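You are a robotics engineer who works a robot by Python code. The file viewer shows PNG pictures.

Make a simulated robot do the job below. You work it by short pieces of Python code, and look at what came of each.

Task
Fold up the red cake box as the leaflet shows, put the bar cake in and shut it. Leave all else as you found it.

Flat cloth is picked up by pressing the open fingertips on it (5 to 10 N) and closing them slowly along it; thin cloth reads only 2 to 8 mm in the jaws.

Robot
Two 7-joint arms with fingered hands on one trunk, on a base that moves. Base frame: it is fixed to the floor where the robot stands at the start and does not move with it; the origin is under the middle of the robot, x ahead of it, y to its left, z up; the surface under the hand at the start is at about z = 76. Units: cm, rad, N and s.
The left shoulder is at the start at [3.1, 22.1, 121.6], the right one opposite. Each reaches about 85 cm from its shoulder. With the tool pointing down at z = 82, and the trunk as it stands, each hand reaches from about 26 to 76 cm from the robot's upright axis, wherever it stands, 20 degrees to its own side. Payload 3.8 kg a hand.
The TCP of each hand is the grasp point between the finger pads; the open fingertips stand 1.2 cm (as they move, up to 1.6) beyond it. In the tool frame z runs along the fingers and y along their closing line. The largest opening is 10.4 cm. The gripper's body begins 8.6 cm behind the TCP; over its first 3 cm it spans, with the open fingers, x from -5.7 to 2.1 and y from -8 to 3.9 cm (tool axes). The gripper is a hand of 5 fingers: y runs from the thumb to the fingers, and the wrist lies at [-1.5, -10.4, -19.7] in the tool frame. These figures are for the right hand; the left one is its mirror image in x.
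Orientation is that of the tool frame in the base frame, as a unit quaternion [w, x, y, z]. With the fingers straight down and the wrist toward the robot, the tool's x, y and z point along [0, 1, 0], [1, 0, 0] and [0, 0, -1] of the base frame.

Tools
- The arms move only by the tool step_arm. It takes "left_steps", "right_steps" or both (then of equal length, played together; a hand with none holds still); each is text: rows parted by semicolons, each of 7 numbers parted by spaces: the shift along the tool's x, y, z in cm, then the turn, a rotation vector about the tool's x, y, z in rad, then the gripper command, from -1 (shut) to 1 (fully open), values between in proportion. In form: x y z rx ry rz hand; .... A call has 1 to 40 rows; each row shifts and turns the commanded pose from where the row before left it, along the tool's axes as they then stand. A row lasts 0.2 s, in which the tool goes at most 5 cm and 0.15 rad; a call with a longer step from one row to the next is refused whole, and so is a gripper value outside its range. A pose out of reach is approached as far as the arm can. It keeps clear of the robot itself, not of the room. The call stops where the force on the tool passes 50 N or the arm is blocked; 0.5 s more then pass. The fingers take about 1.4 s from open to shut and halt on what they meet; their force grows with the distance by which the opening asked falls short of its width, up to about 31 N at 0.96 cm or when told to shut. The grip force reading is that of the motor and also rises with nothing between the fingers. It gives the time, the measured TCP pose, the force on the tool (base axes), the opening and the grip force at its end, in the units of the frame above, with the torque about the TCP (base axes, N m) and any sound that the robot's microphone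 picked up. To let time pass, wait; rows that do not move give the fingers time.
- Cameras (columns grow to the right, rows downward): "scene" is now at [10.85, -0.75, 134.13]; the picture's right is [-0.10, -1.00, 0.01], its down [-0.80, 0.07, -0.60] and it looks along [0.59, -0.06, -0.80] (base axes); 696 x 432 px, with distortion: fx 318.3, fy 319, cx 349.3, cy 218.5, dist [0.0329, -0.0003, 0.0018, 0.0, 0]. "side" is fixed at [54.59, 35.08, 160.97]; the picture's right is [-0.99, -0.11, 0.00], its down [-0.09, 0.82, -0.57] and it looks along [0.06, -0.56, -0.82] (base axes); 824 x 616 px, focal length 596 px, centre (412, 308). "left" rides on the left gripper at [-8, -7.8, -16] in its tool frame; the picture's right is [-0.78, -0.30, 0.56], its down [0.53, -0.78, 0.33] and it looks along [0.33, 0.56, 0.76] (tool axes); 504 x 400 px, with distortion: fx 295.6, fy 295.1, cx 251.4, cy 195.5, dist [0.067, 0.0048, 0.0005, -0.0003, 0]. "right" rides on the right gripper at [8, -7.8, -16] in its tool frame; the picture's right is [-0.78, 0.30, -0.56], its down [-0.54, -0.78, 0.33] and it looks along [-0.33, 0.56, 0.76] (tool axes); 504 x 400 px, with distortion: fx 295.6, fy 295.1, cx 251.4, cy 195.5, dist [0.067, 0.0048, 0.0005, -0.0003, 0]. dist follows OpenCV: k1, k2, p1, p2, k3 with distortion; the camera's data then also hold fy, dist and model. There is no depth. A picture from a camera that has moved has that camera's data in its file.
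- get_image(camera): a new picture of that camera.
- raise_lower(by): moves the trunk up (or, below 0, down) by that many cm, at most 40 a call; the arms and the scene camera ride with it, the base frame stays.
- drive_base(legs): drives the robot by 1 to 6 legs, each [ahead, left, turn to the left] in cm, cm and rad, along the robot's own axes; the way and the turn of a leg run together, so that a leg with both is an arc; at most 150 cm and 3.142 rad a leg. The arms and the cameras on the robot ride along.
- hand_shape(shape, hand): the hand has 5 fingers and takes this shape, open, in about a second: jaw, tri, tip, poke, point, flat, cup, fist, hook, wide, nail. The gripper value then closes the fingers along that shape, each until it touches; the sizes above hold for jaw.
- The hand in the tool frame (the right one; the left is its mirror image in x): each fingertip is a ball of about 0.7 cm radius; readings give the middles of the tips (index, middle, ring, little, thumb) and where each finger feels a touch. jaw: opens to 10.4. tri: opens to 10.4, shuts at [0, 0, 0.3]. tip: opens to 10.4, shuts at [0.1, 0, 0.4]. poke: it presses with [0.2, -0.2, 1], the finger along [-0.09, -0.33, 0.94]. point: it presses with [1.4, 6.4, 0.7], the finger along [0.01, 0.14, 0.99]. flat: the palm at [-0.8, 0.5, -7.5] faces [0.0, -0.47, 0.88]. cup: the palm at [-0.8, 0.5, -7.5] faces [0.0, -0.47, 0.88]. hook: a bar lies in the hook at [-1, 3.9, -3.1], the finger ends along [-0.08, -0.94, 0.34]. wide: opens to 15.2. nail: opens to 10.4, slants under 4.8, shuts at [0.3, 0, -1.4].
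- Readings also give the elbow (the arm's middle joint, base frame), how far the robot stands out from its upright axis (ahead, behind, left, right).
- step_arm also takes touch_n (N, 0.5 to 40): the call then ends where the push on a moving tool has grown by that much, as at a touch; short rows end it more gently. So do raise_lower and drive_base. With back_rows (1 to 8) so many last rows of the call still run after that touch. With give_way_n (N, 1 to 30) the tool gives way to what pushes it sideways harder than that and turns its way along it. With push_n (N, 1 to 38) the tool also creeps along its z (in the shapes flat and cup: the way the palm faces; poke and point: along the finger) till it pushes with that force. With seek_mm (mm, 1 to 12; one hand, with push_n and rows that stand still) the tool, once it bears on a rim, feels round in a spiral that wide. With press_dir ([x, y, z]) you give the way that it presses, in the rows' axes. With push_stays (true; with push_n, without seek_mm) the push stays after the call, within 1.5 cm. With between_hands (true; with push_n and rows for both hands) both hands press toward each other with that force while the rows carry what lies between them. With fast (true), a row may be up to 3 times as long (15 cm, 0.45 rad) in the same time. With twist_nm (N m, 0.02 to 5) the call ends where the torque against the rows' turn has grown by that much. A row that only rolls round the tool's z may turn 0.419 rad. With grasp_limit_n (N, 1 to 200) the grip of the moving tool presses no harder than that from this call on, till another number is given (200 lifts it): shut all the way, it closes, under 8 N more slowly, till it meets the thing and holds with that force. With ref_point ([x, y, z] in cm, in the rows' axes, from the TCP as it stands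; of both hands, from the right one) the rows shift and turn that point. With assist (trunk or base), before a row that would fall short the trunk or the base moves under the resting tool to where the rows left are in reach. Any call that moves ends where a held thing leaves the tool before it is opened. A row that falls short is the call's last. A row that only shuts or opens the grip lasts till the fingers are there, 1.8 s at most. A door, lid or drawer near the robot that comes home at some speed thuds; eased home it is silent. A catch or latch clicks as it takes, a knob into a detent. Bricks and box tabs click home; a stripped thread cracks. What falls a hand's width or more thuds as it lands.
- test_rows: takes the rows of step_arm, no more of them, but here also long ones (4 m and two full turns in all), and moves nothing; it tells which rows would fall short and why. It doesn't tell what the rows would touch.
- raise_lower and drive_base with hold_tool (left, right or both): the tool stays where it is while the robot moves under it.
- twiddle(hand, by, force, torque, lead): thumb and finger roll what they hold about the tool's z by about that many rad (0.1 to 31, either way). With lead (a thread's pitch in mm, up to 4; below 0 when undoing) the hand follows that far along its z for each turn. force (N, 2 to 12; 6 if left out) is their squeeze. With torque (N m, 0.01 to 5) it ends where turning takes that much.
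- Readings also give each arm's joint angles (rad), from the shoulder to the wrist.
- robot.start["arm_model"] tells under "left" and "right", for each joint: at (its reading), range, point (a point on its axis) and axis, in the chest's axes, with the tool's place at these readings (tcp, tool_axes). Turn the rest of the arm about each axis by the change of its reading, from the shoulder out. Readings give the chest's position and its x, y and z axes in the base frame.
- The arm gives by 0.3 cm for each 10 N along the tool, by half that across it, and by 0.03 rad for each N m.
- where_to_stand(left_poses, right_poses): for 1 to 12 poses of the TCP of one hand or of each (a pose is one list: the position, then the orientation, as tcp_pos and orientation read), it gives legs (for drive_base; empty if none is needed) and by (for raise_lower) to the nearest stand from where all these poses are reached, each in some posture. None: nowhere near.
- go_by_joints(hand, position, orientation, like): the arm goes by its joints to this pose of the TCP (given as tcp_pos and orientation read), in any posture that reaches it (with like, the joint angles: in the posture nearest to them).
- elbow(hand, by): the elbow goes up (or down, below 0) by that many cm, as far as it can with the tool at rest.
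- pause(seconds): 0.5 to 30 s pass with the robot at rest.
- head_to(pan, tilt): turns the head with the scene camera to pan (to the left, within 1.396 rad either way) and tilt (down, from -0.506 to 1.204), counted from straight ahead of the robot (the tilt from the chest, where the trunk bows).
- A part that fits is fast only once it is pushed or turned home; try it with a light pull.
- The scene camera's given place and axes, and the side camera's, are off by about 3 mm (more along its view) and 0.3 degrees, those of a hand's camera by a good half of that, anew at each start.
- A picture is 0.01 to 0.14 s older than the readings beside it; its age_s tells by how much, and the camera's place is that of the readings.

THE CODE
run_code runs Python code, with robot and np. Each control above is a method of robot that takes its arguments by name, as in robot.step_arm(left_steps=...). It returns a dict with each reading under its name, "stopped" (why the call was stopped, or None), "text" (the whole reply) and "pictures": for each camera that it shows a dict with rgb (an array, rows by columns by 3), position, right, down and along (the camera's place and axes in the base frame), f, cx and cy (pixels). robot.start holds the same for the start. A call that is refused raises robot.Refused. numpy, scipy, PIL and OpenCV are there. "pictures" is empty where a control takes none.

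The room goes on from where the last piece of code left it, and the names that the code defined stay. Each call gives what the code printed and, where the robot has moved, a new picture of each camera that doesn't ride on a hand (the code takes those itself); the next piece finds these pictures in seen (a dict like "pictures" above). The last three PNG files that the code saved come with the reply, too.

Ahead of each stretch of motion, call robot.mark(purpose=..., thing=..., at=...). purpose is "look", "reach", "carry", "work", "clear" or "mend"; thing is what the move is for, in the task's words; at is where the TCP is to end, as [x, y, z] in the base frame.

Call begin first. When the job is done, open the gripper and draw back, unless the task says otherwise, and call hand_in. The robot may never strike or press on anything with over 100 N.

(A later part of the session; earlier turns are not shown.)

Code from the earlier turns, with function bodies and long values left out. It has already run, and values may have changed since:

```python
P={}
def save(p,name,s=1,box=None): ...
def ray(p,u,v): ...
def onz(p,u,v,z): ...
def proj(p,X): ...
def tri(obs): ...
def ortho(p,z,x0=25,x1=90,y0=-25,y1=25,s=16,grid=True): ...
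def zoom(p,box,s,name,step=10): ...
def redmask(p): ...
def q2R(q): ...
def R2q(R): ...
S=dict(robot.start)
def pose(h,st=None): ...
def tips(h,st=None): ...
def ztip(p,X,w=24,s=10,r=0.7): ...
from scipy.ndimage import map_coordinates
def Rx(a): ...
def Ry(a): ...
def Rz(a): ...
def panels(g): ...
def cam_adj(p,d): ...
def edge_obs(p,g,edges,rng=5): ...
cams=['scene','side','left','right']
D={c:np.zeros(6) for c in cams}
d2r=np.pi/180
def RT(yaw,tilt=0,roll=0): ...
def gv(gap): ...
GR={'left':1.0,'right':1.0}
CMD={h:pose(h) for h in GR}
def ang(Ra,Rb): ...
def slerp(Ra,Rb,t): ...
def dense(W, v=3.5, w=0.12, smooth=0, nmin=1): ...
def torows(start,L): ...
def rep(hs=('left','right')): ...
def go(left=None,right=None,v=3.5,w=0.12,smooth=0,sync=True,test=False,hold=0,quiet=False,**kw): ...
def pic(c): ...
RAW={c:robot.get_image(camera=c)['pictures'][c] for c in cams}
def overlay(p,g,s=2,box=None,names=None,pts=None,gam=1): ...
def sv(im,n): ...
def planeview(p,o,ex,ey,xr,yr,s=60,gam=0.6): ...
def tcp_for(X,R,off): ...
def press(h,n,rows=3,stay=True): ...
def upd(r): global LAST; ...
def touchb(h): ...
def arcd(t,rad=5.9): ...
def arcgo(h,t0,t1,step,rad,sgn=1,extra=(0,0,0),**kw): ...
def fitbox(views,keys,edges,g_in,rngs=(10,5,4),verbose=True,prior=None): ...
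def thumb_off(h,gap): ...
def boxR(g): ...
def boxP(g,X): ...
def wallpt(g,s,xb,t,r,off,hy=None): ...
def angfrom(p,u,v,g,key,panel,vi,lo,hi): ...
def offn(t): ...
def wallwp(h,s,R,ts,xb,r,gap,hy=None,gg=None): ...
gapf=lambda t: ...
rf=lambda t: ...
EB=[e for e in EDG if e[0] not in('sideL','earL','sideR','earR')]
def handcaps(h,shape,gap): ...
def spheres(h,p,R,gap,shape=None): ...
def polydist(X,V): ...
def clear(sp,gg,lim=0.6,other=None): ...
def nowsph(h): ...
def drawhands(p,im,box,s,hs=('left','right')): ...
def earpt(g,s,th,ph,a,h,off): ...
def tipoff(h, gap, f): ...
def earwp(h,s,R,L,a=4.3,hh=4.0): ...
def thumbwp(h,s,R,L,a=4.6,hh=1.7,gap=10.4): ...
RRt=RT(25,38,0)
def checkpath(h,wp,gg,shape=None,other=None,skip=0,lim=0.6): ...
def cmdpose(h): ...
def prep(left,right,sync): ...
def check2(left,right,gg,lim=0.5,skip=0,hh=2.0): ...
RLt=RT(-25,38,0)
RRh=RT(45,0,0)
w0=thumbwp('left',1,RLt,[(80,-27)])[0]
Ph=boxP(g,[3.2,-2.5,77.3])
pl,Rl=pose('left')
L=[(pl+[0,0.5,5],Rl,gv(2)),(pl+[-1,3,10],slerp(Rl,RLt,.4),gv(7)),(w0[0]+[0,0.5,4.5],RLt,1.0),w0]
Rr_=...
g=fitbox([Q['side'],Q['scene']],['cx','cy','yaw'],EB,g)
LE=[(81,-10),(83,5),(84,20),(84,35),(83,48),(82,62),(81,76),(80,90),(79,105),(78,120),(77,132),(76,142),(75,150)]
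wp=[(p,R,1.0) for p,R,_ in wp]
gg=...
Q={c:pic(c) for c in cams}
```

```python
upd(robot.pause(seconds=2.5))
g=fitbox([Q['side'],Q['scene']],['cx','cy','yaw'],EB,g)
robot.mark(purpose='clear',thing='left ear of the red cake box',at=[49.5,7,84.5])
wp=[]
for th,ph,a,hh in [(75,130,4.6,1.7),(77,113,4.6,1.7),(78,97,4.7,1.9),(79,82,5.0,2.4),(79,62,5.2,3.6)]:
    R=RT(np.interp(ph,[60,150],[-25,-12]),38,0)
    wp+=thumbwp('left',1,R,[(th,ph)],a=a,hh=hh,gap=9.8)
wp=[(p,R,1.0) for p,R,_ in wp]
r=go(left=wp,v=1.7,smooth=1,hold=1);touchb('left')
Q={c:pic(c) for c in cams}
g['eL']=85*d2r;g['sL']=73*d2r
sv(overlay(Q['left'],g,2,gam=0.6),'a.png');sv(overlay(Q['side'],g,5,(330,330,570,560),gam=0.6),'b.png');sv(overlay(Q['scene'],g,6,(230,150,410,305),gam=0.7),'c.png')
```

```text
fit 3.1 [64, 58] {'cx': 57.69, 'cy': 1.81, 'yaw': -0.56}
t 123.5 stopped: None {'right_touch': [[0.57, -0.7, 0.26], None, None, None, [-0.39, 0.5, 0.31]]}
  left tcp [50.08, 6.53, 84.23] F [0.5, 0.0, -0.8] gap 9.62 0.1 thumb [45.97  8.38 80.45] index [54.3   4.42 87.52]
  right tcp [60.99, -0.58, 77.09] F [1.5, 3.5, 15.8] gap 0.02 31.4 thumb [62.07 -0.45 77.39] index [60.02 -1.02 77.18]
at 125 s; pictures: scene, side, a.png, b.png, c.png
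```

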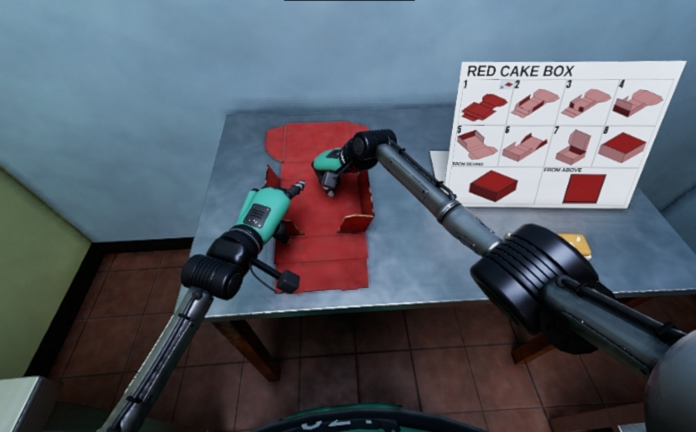

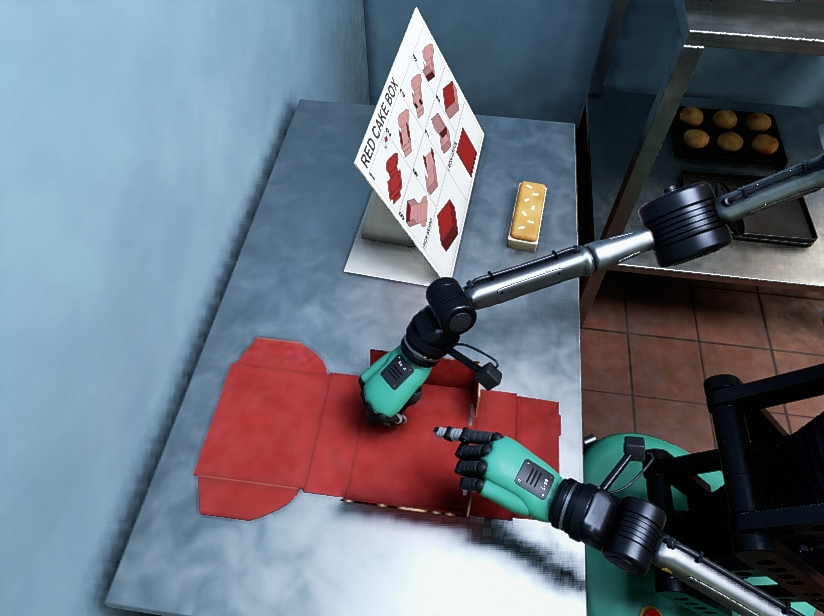

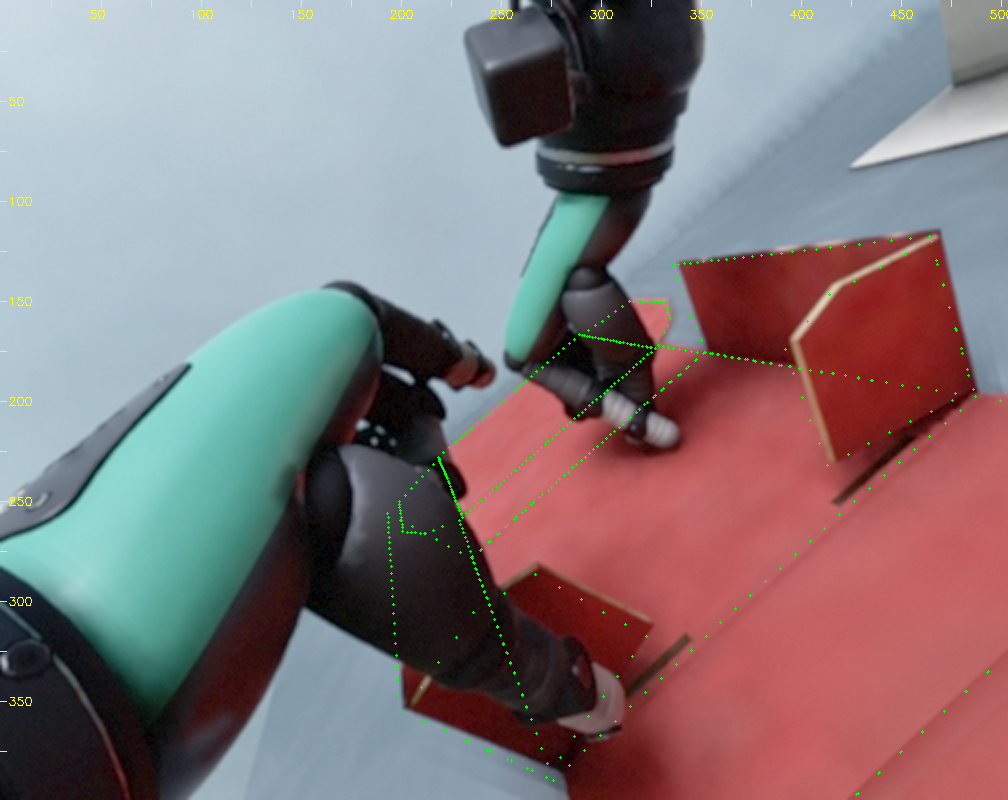

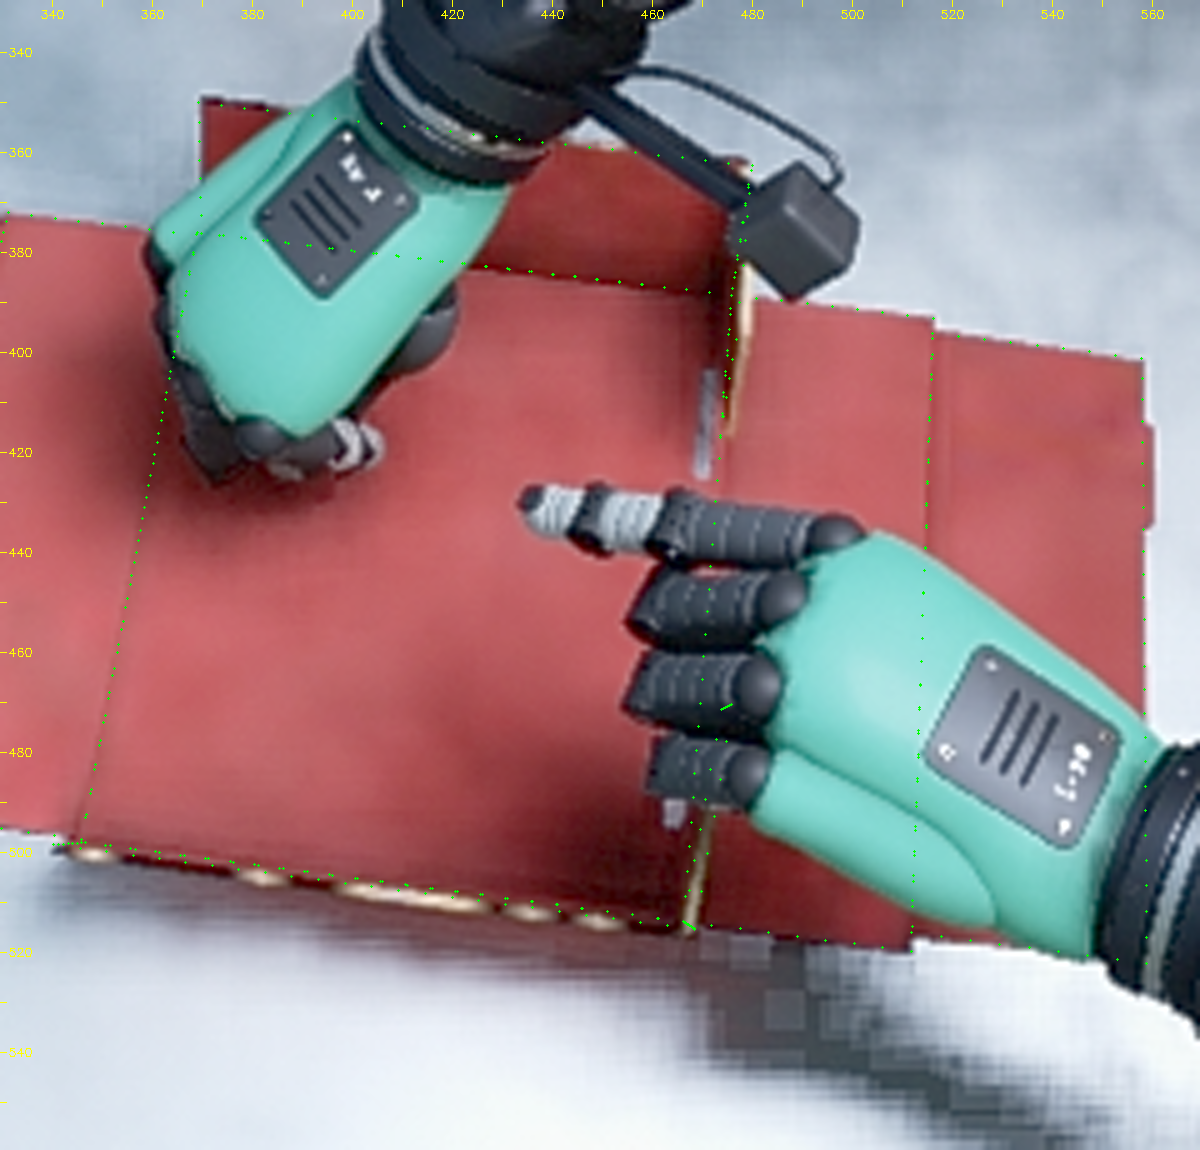

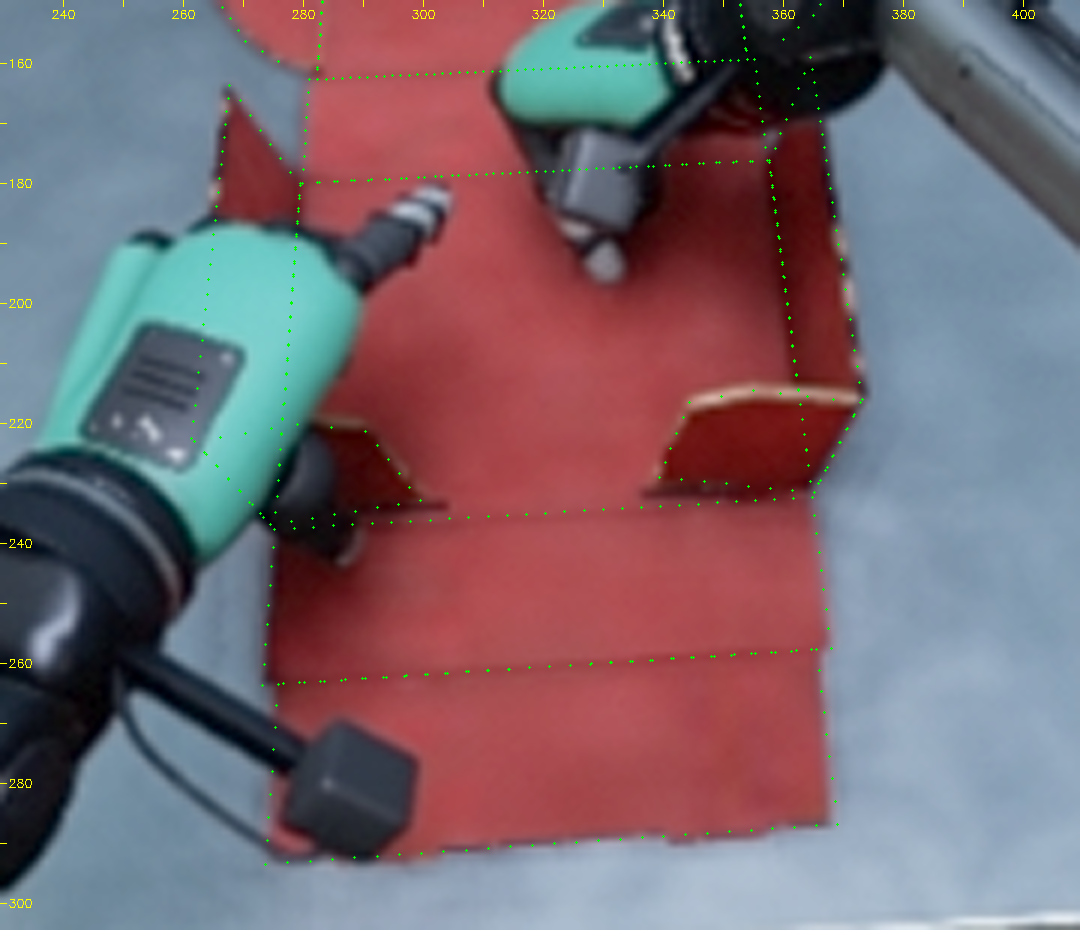

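```python
g['eL']=86*d2r;g['sL']=72*d2r;g['eR']=89*d2r;g['sR']=75*d2r
g0=dict(g);g0.update(cx=57.098,cy=0.618,yaw=-0.014)
o0=boxP(g0,[0,0,76.28]);Rb=boxR(g0)
ims=[planeview(cam_adj(p,D[c]),o0,Rb[:,0],-Rb[:,1],(-23,-6),(-11,11),45,gam=1.0) for c,p in(('left',RAW['left']),('side',P['side']))]
ims=[np.clip((i.astype(float)-20)*1.4,0,255).astype(np.uint8) for i in ims]
sv(np.hstack(ims),'a.png')
def profile(p,g_,ylist,x0,x1):
    xs=np.arange(x0,x1,0.05);X=np.array([[boxP(g_,[x,y,76.28]) for x in xs] for y in ylist]);uv=proj(p,X)
    a=p['rgb'].astype(float)[...,0];return xs,map_coordinates(a,[uv[...,1],uv[...,0]],order=1).mean(0)
import matplotlib;matplotlib.use('Agg');import matplotlib.pyplot as plt
fig,ax=plt.subplots(3,1,figsize=(15,10))
for c,p,ys in(('side',P['side'],np.linspace(-2.5,2.5,30)),('side',P['side'],np.linspace(4,6.3,20)),('left',RAW['left'],np.linspace(4,6.3,20))):
    xs,v=profile(cam_adj(p,D[c]),g0,ys,-22.5,-6.5);a=ax[0] if ys[0]<0 else ax[1] if c=='side' else ax[2];a.plot(xs,v);a.set_xticks(np.arange(-22.5,-6.4,0.5));a.grid()
plt.savefig('b.png')
```

```text
Traceback (most recent call last):
  File "code43", line 11, in <module>
    import matplotlib;matplotlib.use('Agg');import matplotlib.pyplot as plt
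    ^^^^^^^^^^^^^^^^^
ModuleNotFoundError: No module named 'matplotlib'
at 125 s; pictures: a.png
```

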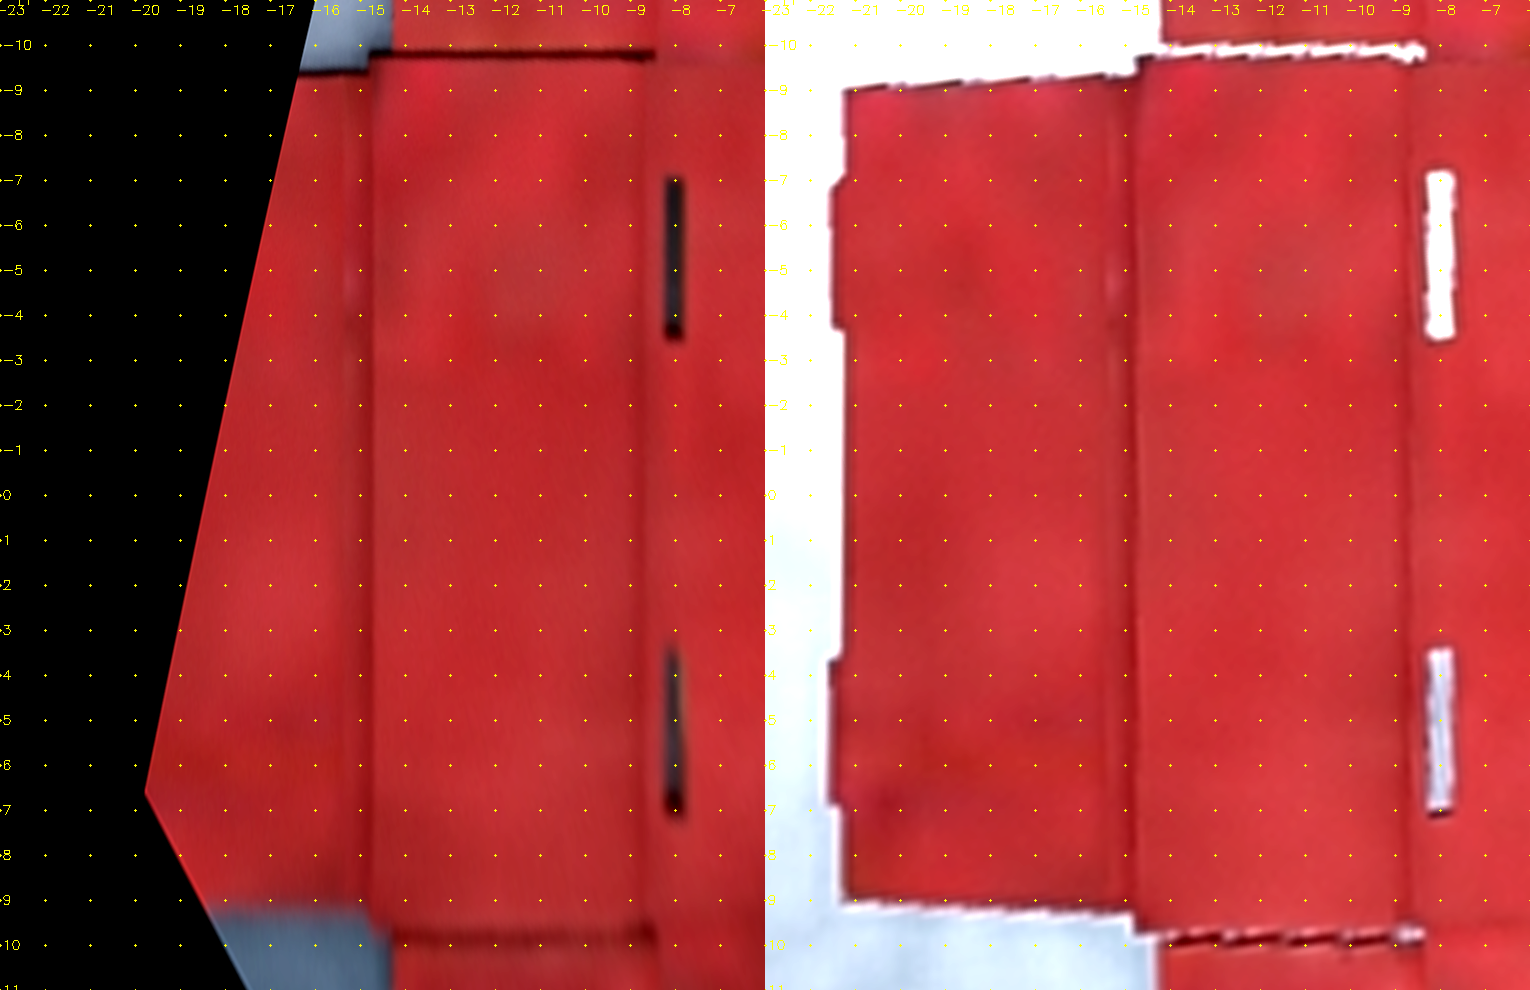

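```python
g.update(l=8.6,hf=6.1)
_panels0=panels
def panels(g):
    out=_panels0(g)
    R0_=Rz(g['yaw']);o=np.array([g['cx'],g['cy'],g['z']])
    of=o+R0_@[-8.65,0,0];Rf=R0_@Ry(g['aF'])
    f=lambda o,R,pts:o+np.array([[a,b,0] for a,b in pts])@R.T
    out['front']=f(of,Rf,[(0,9.7),(-6.1,9.7),(-6.1,-9.7),(0,-9.7)])
    os_=of+Rf@[-6.1,0,0];Rs=Rf@Ry(g['aI']*g.get('share',0.55))
    out['strip']=f(os_,Rs,[(0,9.35),(-.6,9.35),(-.6,-9.35),(0,-9.35)])
    oi=os_+Rs@[-.6,0,0];Ri=Rf@Ry(g['aI'])
    out['inner']=f(oi,Ri,[(0,9.35),(-5.93,9.02),(-5.93,-9.02),(0,-9.35)])
    return out
g['l']=8.5
RLn=RT(-15,8,-14);RRh=RT(55,0,0)
edge=boxP(g,[-21.28,2.4,76.2]);print(edge)
tL=tcp_for(edge+[-1.45,0,1.05],RLn,thumb_off('left',3.6))
Ph=boxP(g,[3.2,-5.0,77.55])
pl,Rl=pose('left');pr,Rr=pose('right')
L=[(pl+[-5,0,1.0],slerp(Rl,RLn,0.15),gv(8)),(tL+[0.5,0.5,4.5],slerp(Rl,RLn,0.7),gv(4.5)),(tL+[0,0,1.2],RLn,gv(3.6)),(tL,)]
Rr_=[(pr+[0,-0.5,1.8],Rr,gv(3)),(Ph+[0,0.3,1.4],RRh,gv(3)),(Ph+[0,0,0.5],),(Ph,)]
check2(L,Rr_,g,skip=1,lim=0.3)
go(left=L,right=Rr_,v=[2.5,2.5,1.7,1.2],smooth=1,sync='cmd',test=True)
robot.mark(purpose='reach',thing='front wall edge of the red cake box (right hand holds the floor panel)',at=list(tL.round(1)))
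r=go(left=L,right=Rr_,v=[2.5,2.5,1.7,1.2],smooth=1,sync='cmd',hold=1)
print(S['right_fingertips'])
Q={c:pic(c) for c in cams}
g=fitbox([Q['side'],Q['scene']],['cx','cy','yaw'],EB,g)
sv(overlay(Q['left'],g,2,gam=0.6),'a.png')
```

```text
[36.43444051  4.42212743 76.2       ]
  row 13 right [60.8 -3.2 77.6] {'thumb-base': 0.14, 'index-base': 0.1}
10 rows: every row is in reach
left fingertips at the last pose, as now bent (base frame): [[42.9, 1.9, 76.5], [37.0, 5.7, 80.2], [37.2, 7.5, 80.6], [37.3, 8.8, 81.0], [31.9, 5.0, 75.0]]
right fingertips at the last pose, as now bent (base frame): [[59.7, -4.2, 77.2], [61.2, -4.3, 82.2], [62.3, -5.6, 82.6], [63.3, -6.3, 83.3], [61.6, -3.4, 77.4]]
t 130.9 stopped: None {'right_touch': [[0.26, 2.31, 1.2], None, None, None, None]}
  left tcp [37.41, 3.53, 75.9] F [-1.3, 0.3, 0.1] gap 3.56 0.2 thumb [34.81  4.46 77.01] index [39.69  3.06 77.61]
  right tcp [60.58, -3.51, 77.52] F [-0.7, -0.9, 7.7] gap 2.82 0.0 thumb [59.32 -5.4  77.21] index [61.77 -1.79 77.09]
[[0.0, 2.09, 0.42], [-0.93, -0.46, -4.84], [-2.54, -0.7, -5.43], [-3.73, -0.77, -6.18], [-0.04, -2.27, 0.32]]
fit 2.6 [65, 55] {'cx': 57.69, 'cy': 1.8, 'yaw': -0.58}
at 131 s; pictures: scene, side, a.png
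```

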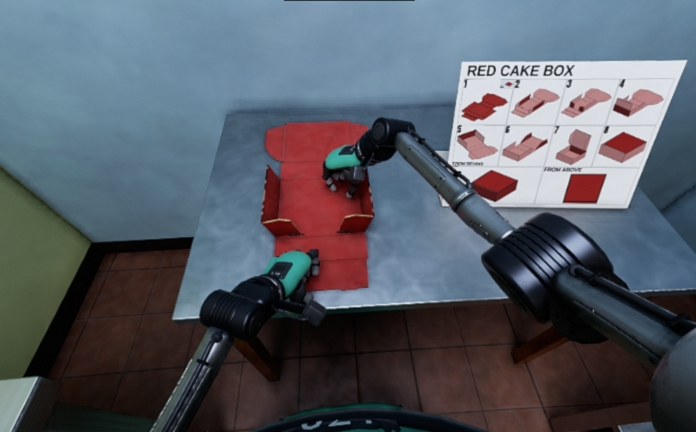

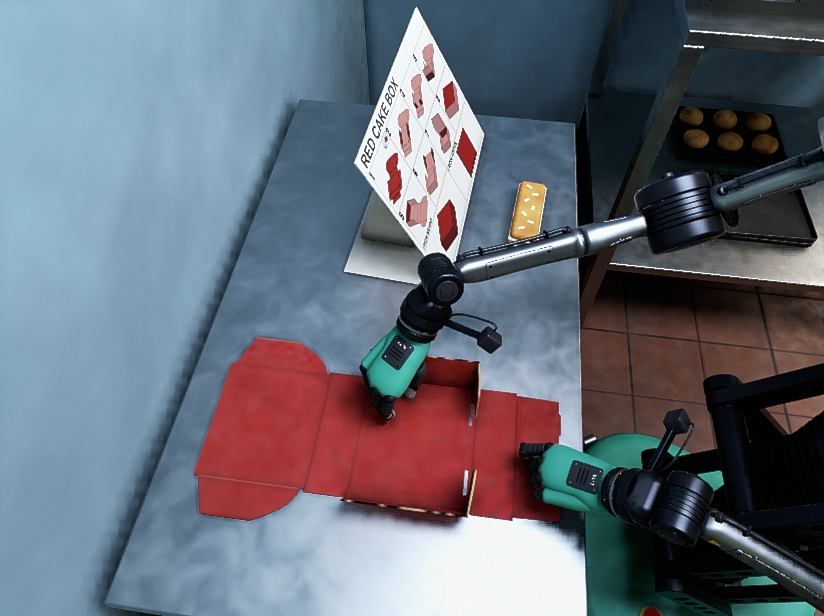

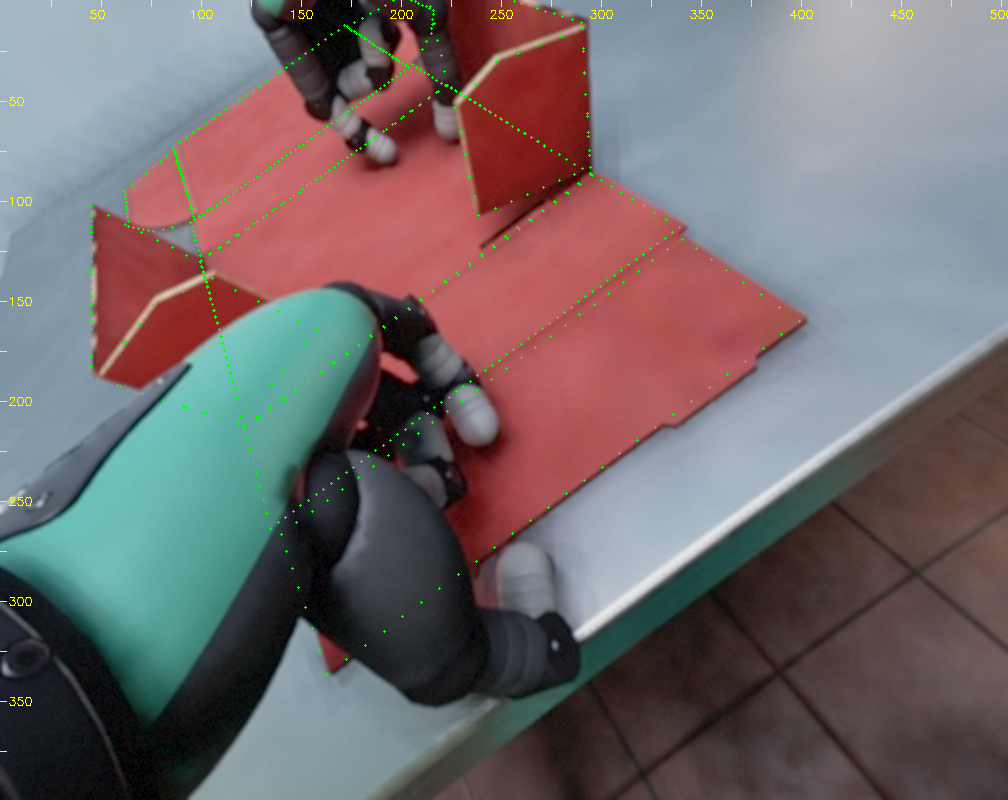

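```python
robot.mark(purpose='work',thing='hold down the floor panel of the red cake box',at=[60.6,-3.5,77.2])
r=press('right',22,rows=4)
robot.mark(purpose='work',thing='front wall of the red cake box: nail under its edge and fold up',at=[38.6,3.5,75.7])
p,R=pose('left');dx=edge[0]-0.64+0.42-tips('left')[4][0]
r=go(left=[(p+[0.3,0,-0.2],),(p+[dx,0,-0.2],)],v=0.25,push_n=3,hold=3);touchb('left');print(S['left_fingertips'])
sv(overlay(pic('left'),g,5,(170,170,380,370),gam=0.7),'a.png')
```

```text
t 132.3 stopped: None {'right_touch': [[0.33, 2.28, 1.23], None, None, None, [0.37, -2.67, 1.25]]}
  left tcp [37.25, 3.51, 76.13] F [-0.5, -0.3, 0.3] gap 3.56 0.0 thumb [34.65  4.44 77.23] index [39.53  3.04 77.84]
  right tcp [60.73, -3.61, 77.42] F [-3.8, -0.9, 21.8] gap 3.13 0.1 thumb [59.47 -5.5  77.1 ] index [61.92 -1.94 77.12]
t 135.0 stopped: None {'left_touch': [None, None, None, None, [0.19, -2.46, -0.75]], 'right_touch': [[0.47, 1.91, 1.08], None, None, None, [0.42, -1.93, 1.05]]}
  left tcp [38.63, 3.33, 75.83] F [-7.8, -0.8, 2.7] gap 3.65 0.1 thumb [35.89  4.27 76.92] index [40.92  2.86 77.53]
  right tcp [60.94, -3.23, 77.46] F [1.8, 2.7, 21.7] gap 2.63 1.2 thumb [59.97 -4.51 77.18] index [61.88 -1.69 77.19]
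   touch left 4 base [36.28  4.34 76.17] rel tip (tool) [0.36 0.26 0.72]
[[-0.21, 2.54, -1.36], [0.9, -0.46, -4.7], [2.37, -0.73, -5.53], [3.73, -0.82, -6.24], [-0.17, -2.72, -1.47]]
at 135 s; pictures: scene, side, a.png
```

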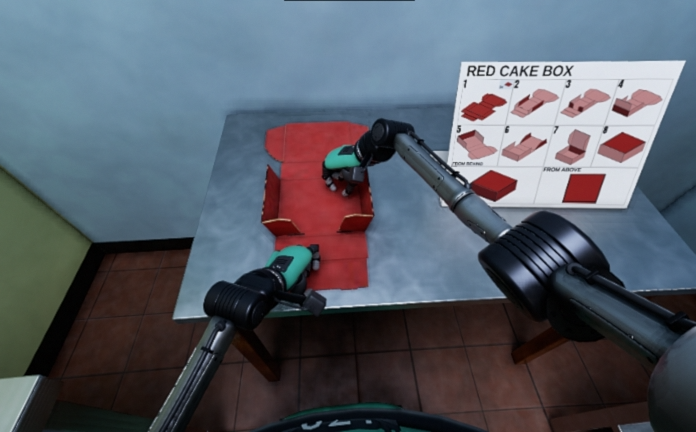

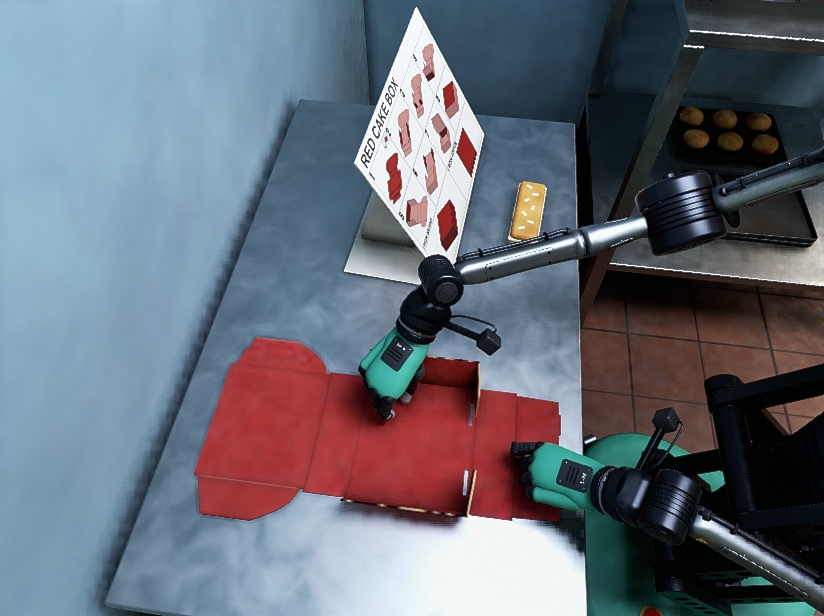

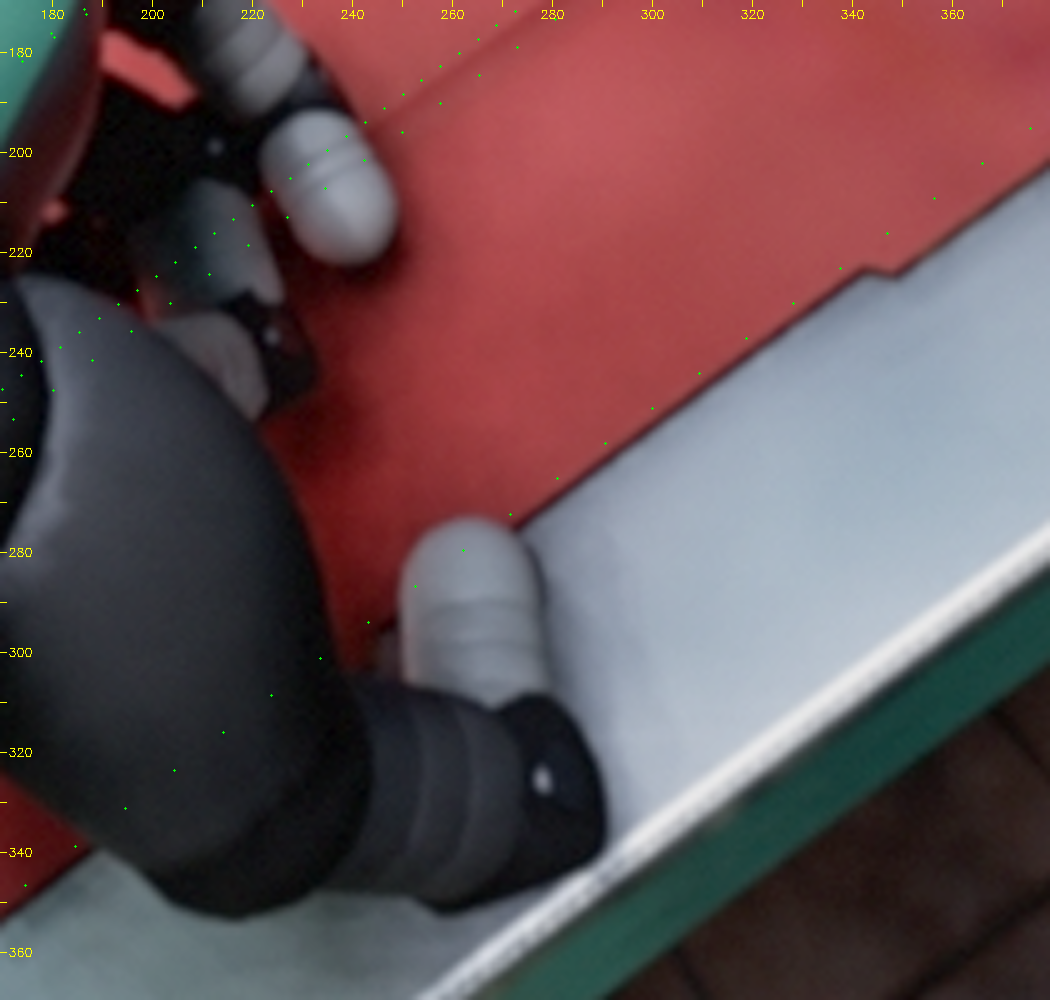

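```python
def farc(t,rad=12.6): return np.array([rad*(1-np.cos(t*d2r)),0,rad*np.sin(t*d2r)])
p,R=pose('left')
r=go(left=[(p+farc(t)+[0.08+0.12*min(1,t/9),0,0],) for t in (0.7,1.5,3,5,7,9.5)],hold=1);touchb('left')
sv(overlay(pic('left'),g,2,gam=0.7),'a.png')
```

```text
t 136.6 stopped: None {'left_touch': [None, None, None, None, [0.21, -2.1, -0.84]], 'right_touch': [[0.35, 2.05, 1.13], None, None, None, [0.28, -2.05, 1.16]]}
  left tcp [38.76, 3.44, 77.67] F [-9.6, 2.1, 1.2] gap 3.65 0.3 thumb [36.1   4.35 78.8 ] index [41.05  2.97 79.37]
  right tcp [60.93, -3.26, 77.46] F [2.6, 0.6, 21.8] gap 2.74 0.6 thumb [59.93 -4.65 77.26] index [62.01 -1.8  77.25]
   touch left 4 base [36.76  4.4  78.15] rel tip (tool) [0.39 0.53 0.65]
at 137 s; pictures: scene, side, a.png
```

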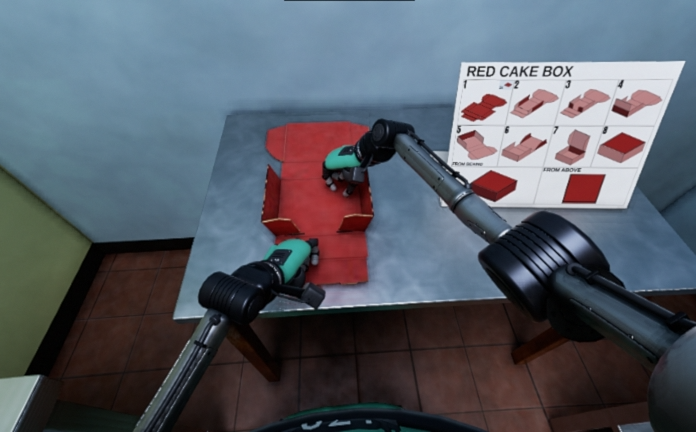

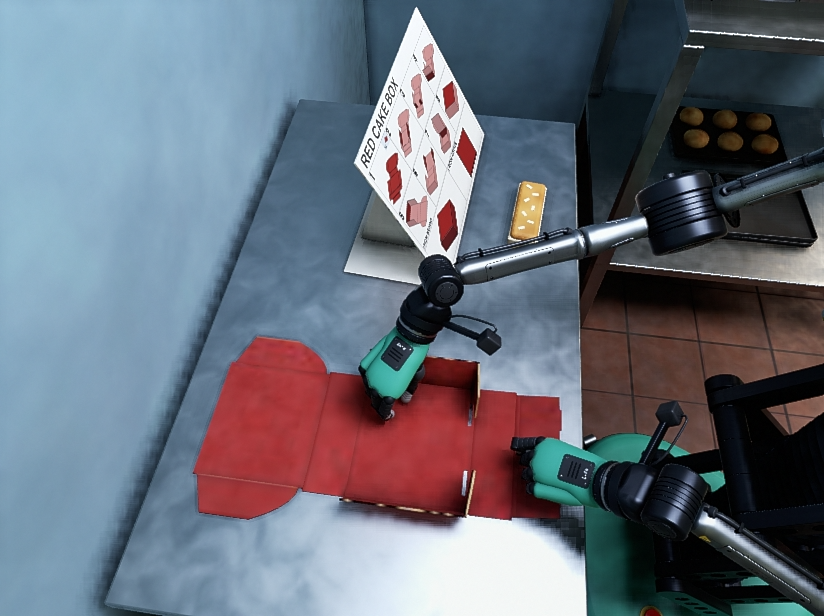

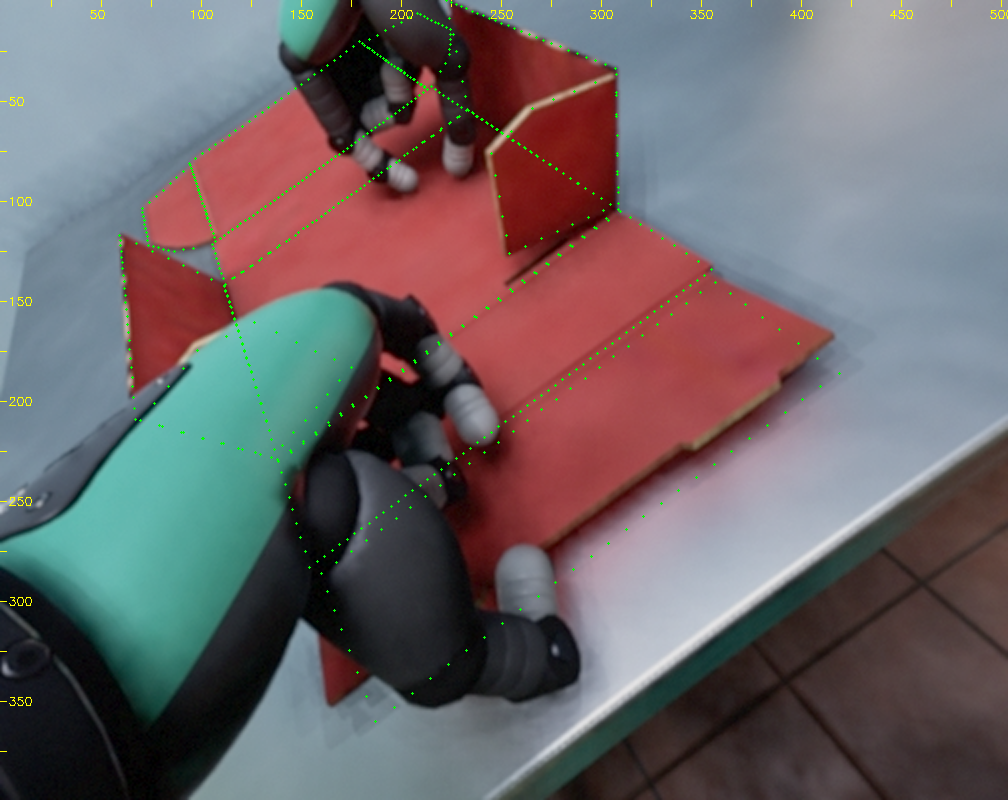

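```python
robot.mark(purpose='work',thing='front wall of the red cake box: fold up',at=[50,3.4,87.8])
p,R=pose('left')
wp=[(p+farc(t,12.15)-farc(9.5,12.15),) for t in np.linspace(9.5,48,9)[1:]]
r=go(left=wp,hold=1);touchb('left')
Q={c:pic(c) for c in cams}
g['aF']=42*d2r;g['aI']=10*d2r
sv(overlay(Q['left'],g,2,gam=0.7),'a.png');sv(overlay(Q['side'],g,5,(400,340,600,560),gam=0.7),'b.png')
```

```text
t 139.1 stopped: None {'right_touch': [[0.28, 1.97, 1.08], None, None, None, [0.36, -1.9, 1.08]]}
  left tcp [43.11, 3.5, 84.89] F [-0.3, -0.4, -0.2] gap 3.6 0.0 thumb [40.45  4.41 86.01] index [45.4   3.03 86.59]
  right tcp [60.98, -3.24, 77.46] F [0.7, 1.8, 22.6] gap 2.81 0.9 thumb [59.88 -4.71 77.28] index [62.06 -1.78 77.25]
at 139 s; pictures: scene, side, a.png, b.png
```

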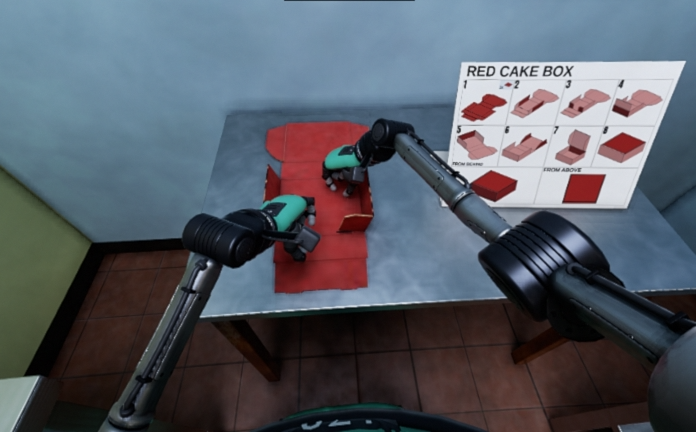

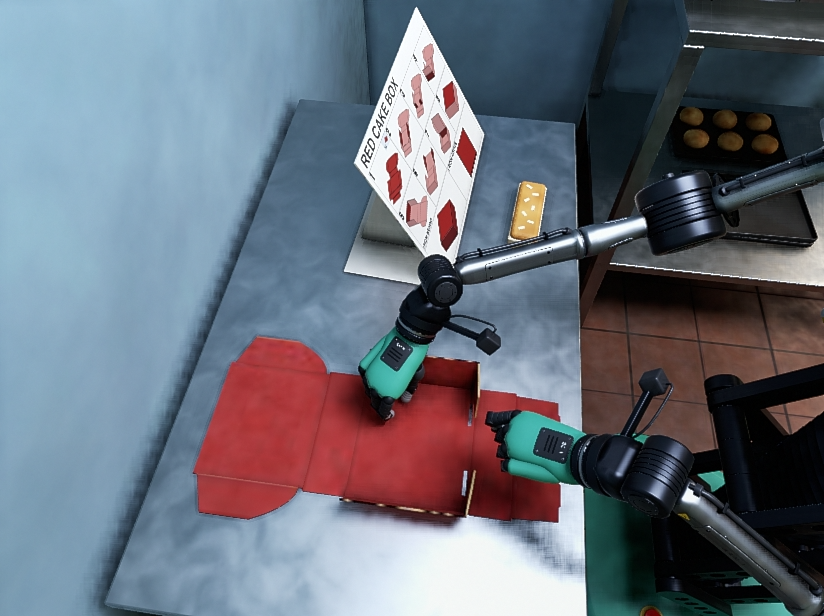

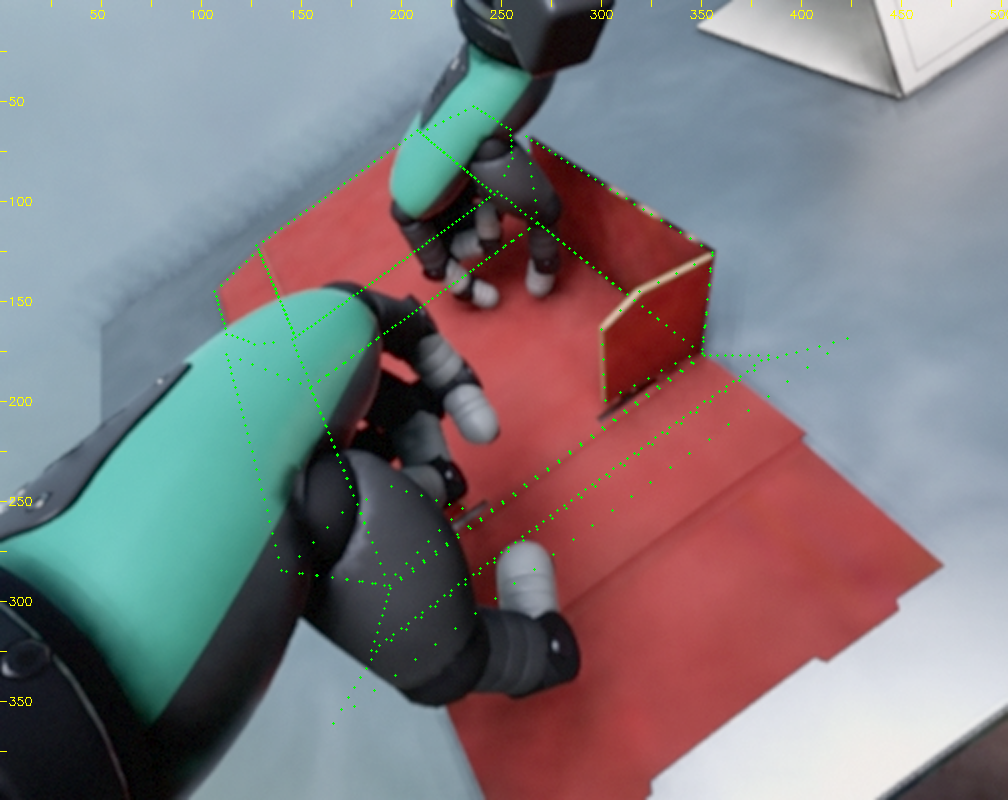

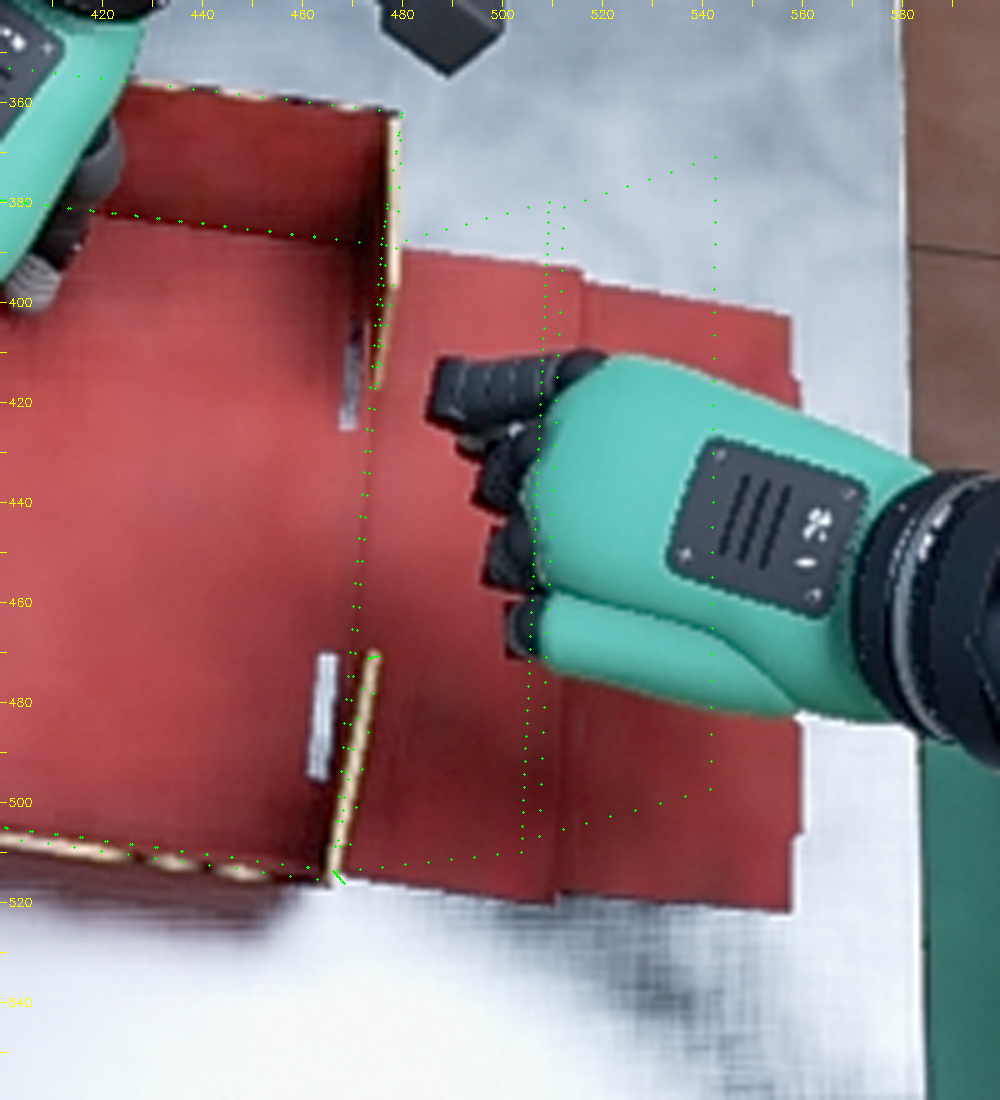

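```python
g['aF']=0;g['aI']=0
g=fitbox([Q['side'],Q['scene']],['cx','cy','yaw'],EB,g)
for uv in[(580.5,380),(583,470),(585,560)]: print('table edge',onz(Q['side'],*uv,76.1).round(2))
for uv in[(490,365),(430,398)]: print('table edge L',onz(Q['left'],*uv,76.1).round(2))
def frontpt(g,yb,th,r,off):
    a=th*d2r;return boxP(g,[-8.65-r*np.cos(a)-off*np.sin(a),yb,76.2+r*np.sin(a)-off*np.cos(a)])
def rollpt(g,yb,al,r,off=0.85,share=0.6):
    a=al*d2r;x=0.6*np.sin(share*a)+r*np.sin(a)-off*np.cos(a);z=6.1+0.6*np.cos(share*a)+r*np.cos(a)+off*np.sin(a)
    return boxP(g,[-8.65+x,yb,76.2+z])
def jawoff(h,gap,f=1):
    s=(gap+1.45)/2;m=-1 if h=='left' else 1
    return np.array([m*[0.6,-1.1,-2.8][f],s,[0.35,0.4,0][f]]) if f<3 else np.array([0,-s,0.25])
g2=dict(g);g2['cx']-=5.1
RLu=RT(-50,24,0)
tU=tcp_for(frontpt(g2,4.5,0,12.45,1.25),RLu,thumb_off('left',4.3));print(tU)
go(left=[(tU+[-2,0,5],RLu,gv(4.3)),(tU+[-1.8,0,0],),(tU,)],test=True)
for yaw,tilt in((-10,35),(-20,35),(-30,35),(-40,35)):
    R=RT(yaw,tilt,0);print(yaw,tilt)
    go(left=[(tcp_for(frontpt(g2,3,42,10.6,1.2),R,jawoff('left',5)),R)],test=True)
```

```text
fit 2.1 [64, 58] {'cx': 57.8, 'cy': 1.8, 'yaw': -0.96}
table edge [ 32.67 -11.36  76.1 ]
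table edge [32.87  3.33 76.1 ]
table edge [33.11 15.7  76.1 ]
table edge L [32.59 -3.69 76.1 ]
table edge L [33.01  0.35 76.1 ]
[33.90184787  4.24247941 74.72267626]
9 rows: every row is in reach
left fingertips at the last pose, as now bent (base frame): [[34.9, 2.8, 76.9], [33.2, 6.6, 78.8], [34.0, 8.1, 79.4], [34.7, 9.1, 80.0], [31.9, 6.4, 74.9]]
-10 35
5 rows: every row is in reach
left fingertips at the last pose, as now bent (base frame): [[33.6, 4.1, 83.4], [29.6, 5.9, 84.4], [29.2, 7.6, 84.9], [28.9, 8.9, 85.4], [29.4, 4.8, 80.5]]
-20 35
5 rows: every row is in reach
left fingertips at the last pose, as now bent (base frame): [[33.5, 4.4, 83.4], [29.8, 6.9, 84.4], [29.7, 8.7, 84.9], [29.7, 10.0, 85.4], [29.5, 5.9, 80.5]]
-30 35
5 rows: every row is in reach
left fingertips at the last pose, as now bent (base frame): [[33.4, 4.8, 83.4], [30.2, 7.9, 84.4], [30.4, 9.6, 84.9], [30.6, 10.9, 85.4], [29.7, 6.9, 80.5]]
-40 35
6 rows: every row is in reach
left fingertips at the last pose, as now bent (base frame): [[33.4, 5.1, 83.4], [30.8, 8.7, 84.4], [31.3, 10.4, 84.9], [31.7, 11.6, 85.4], [30.1, 7.9, 80.5]]
at 139 s; pictures: scene, side
```

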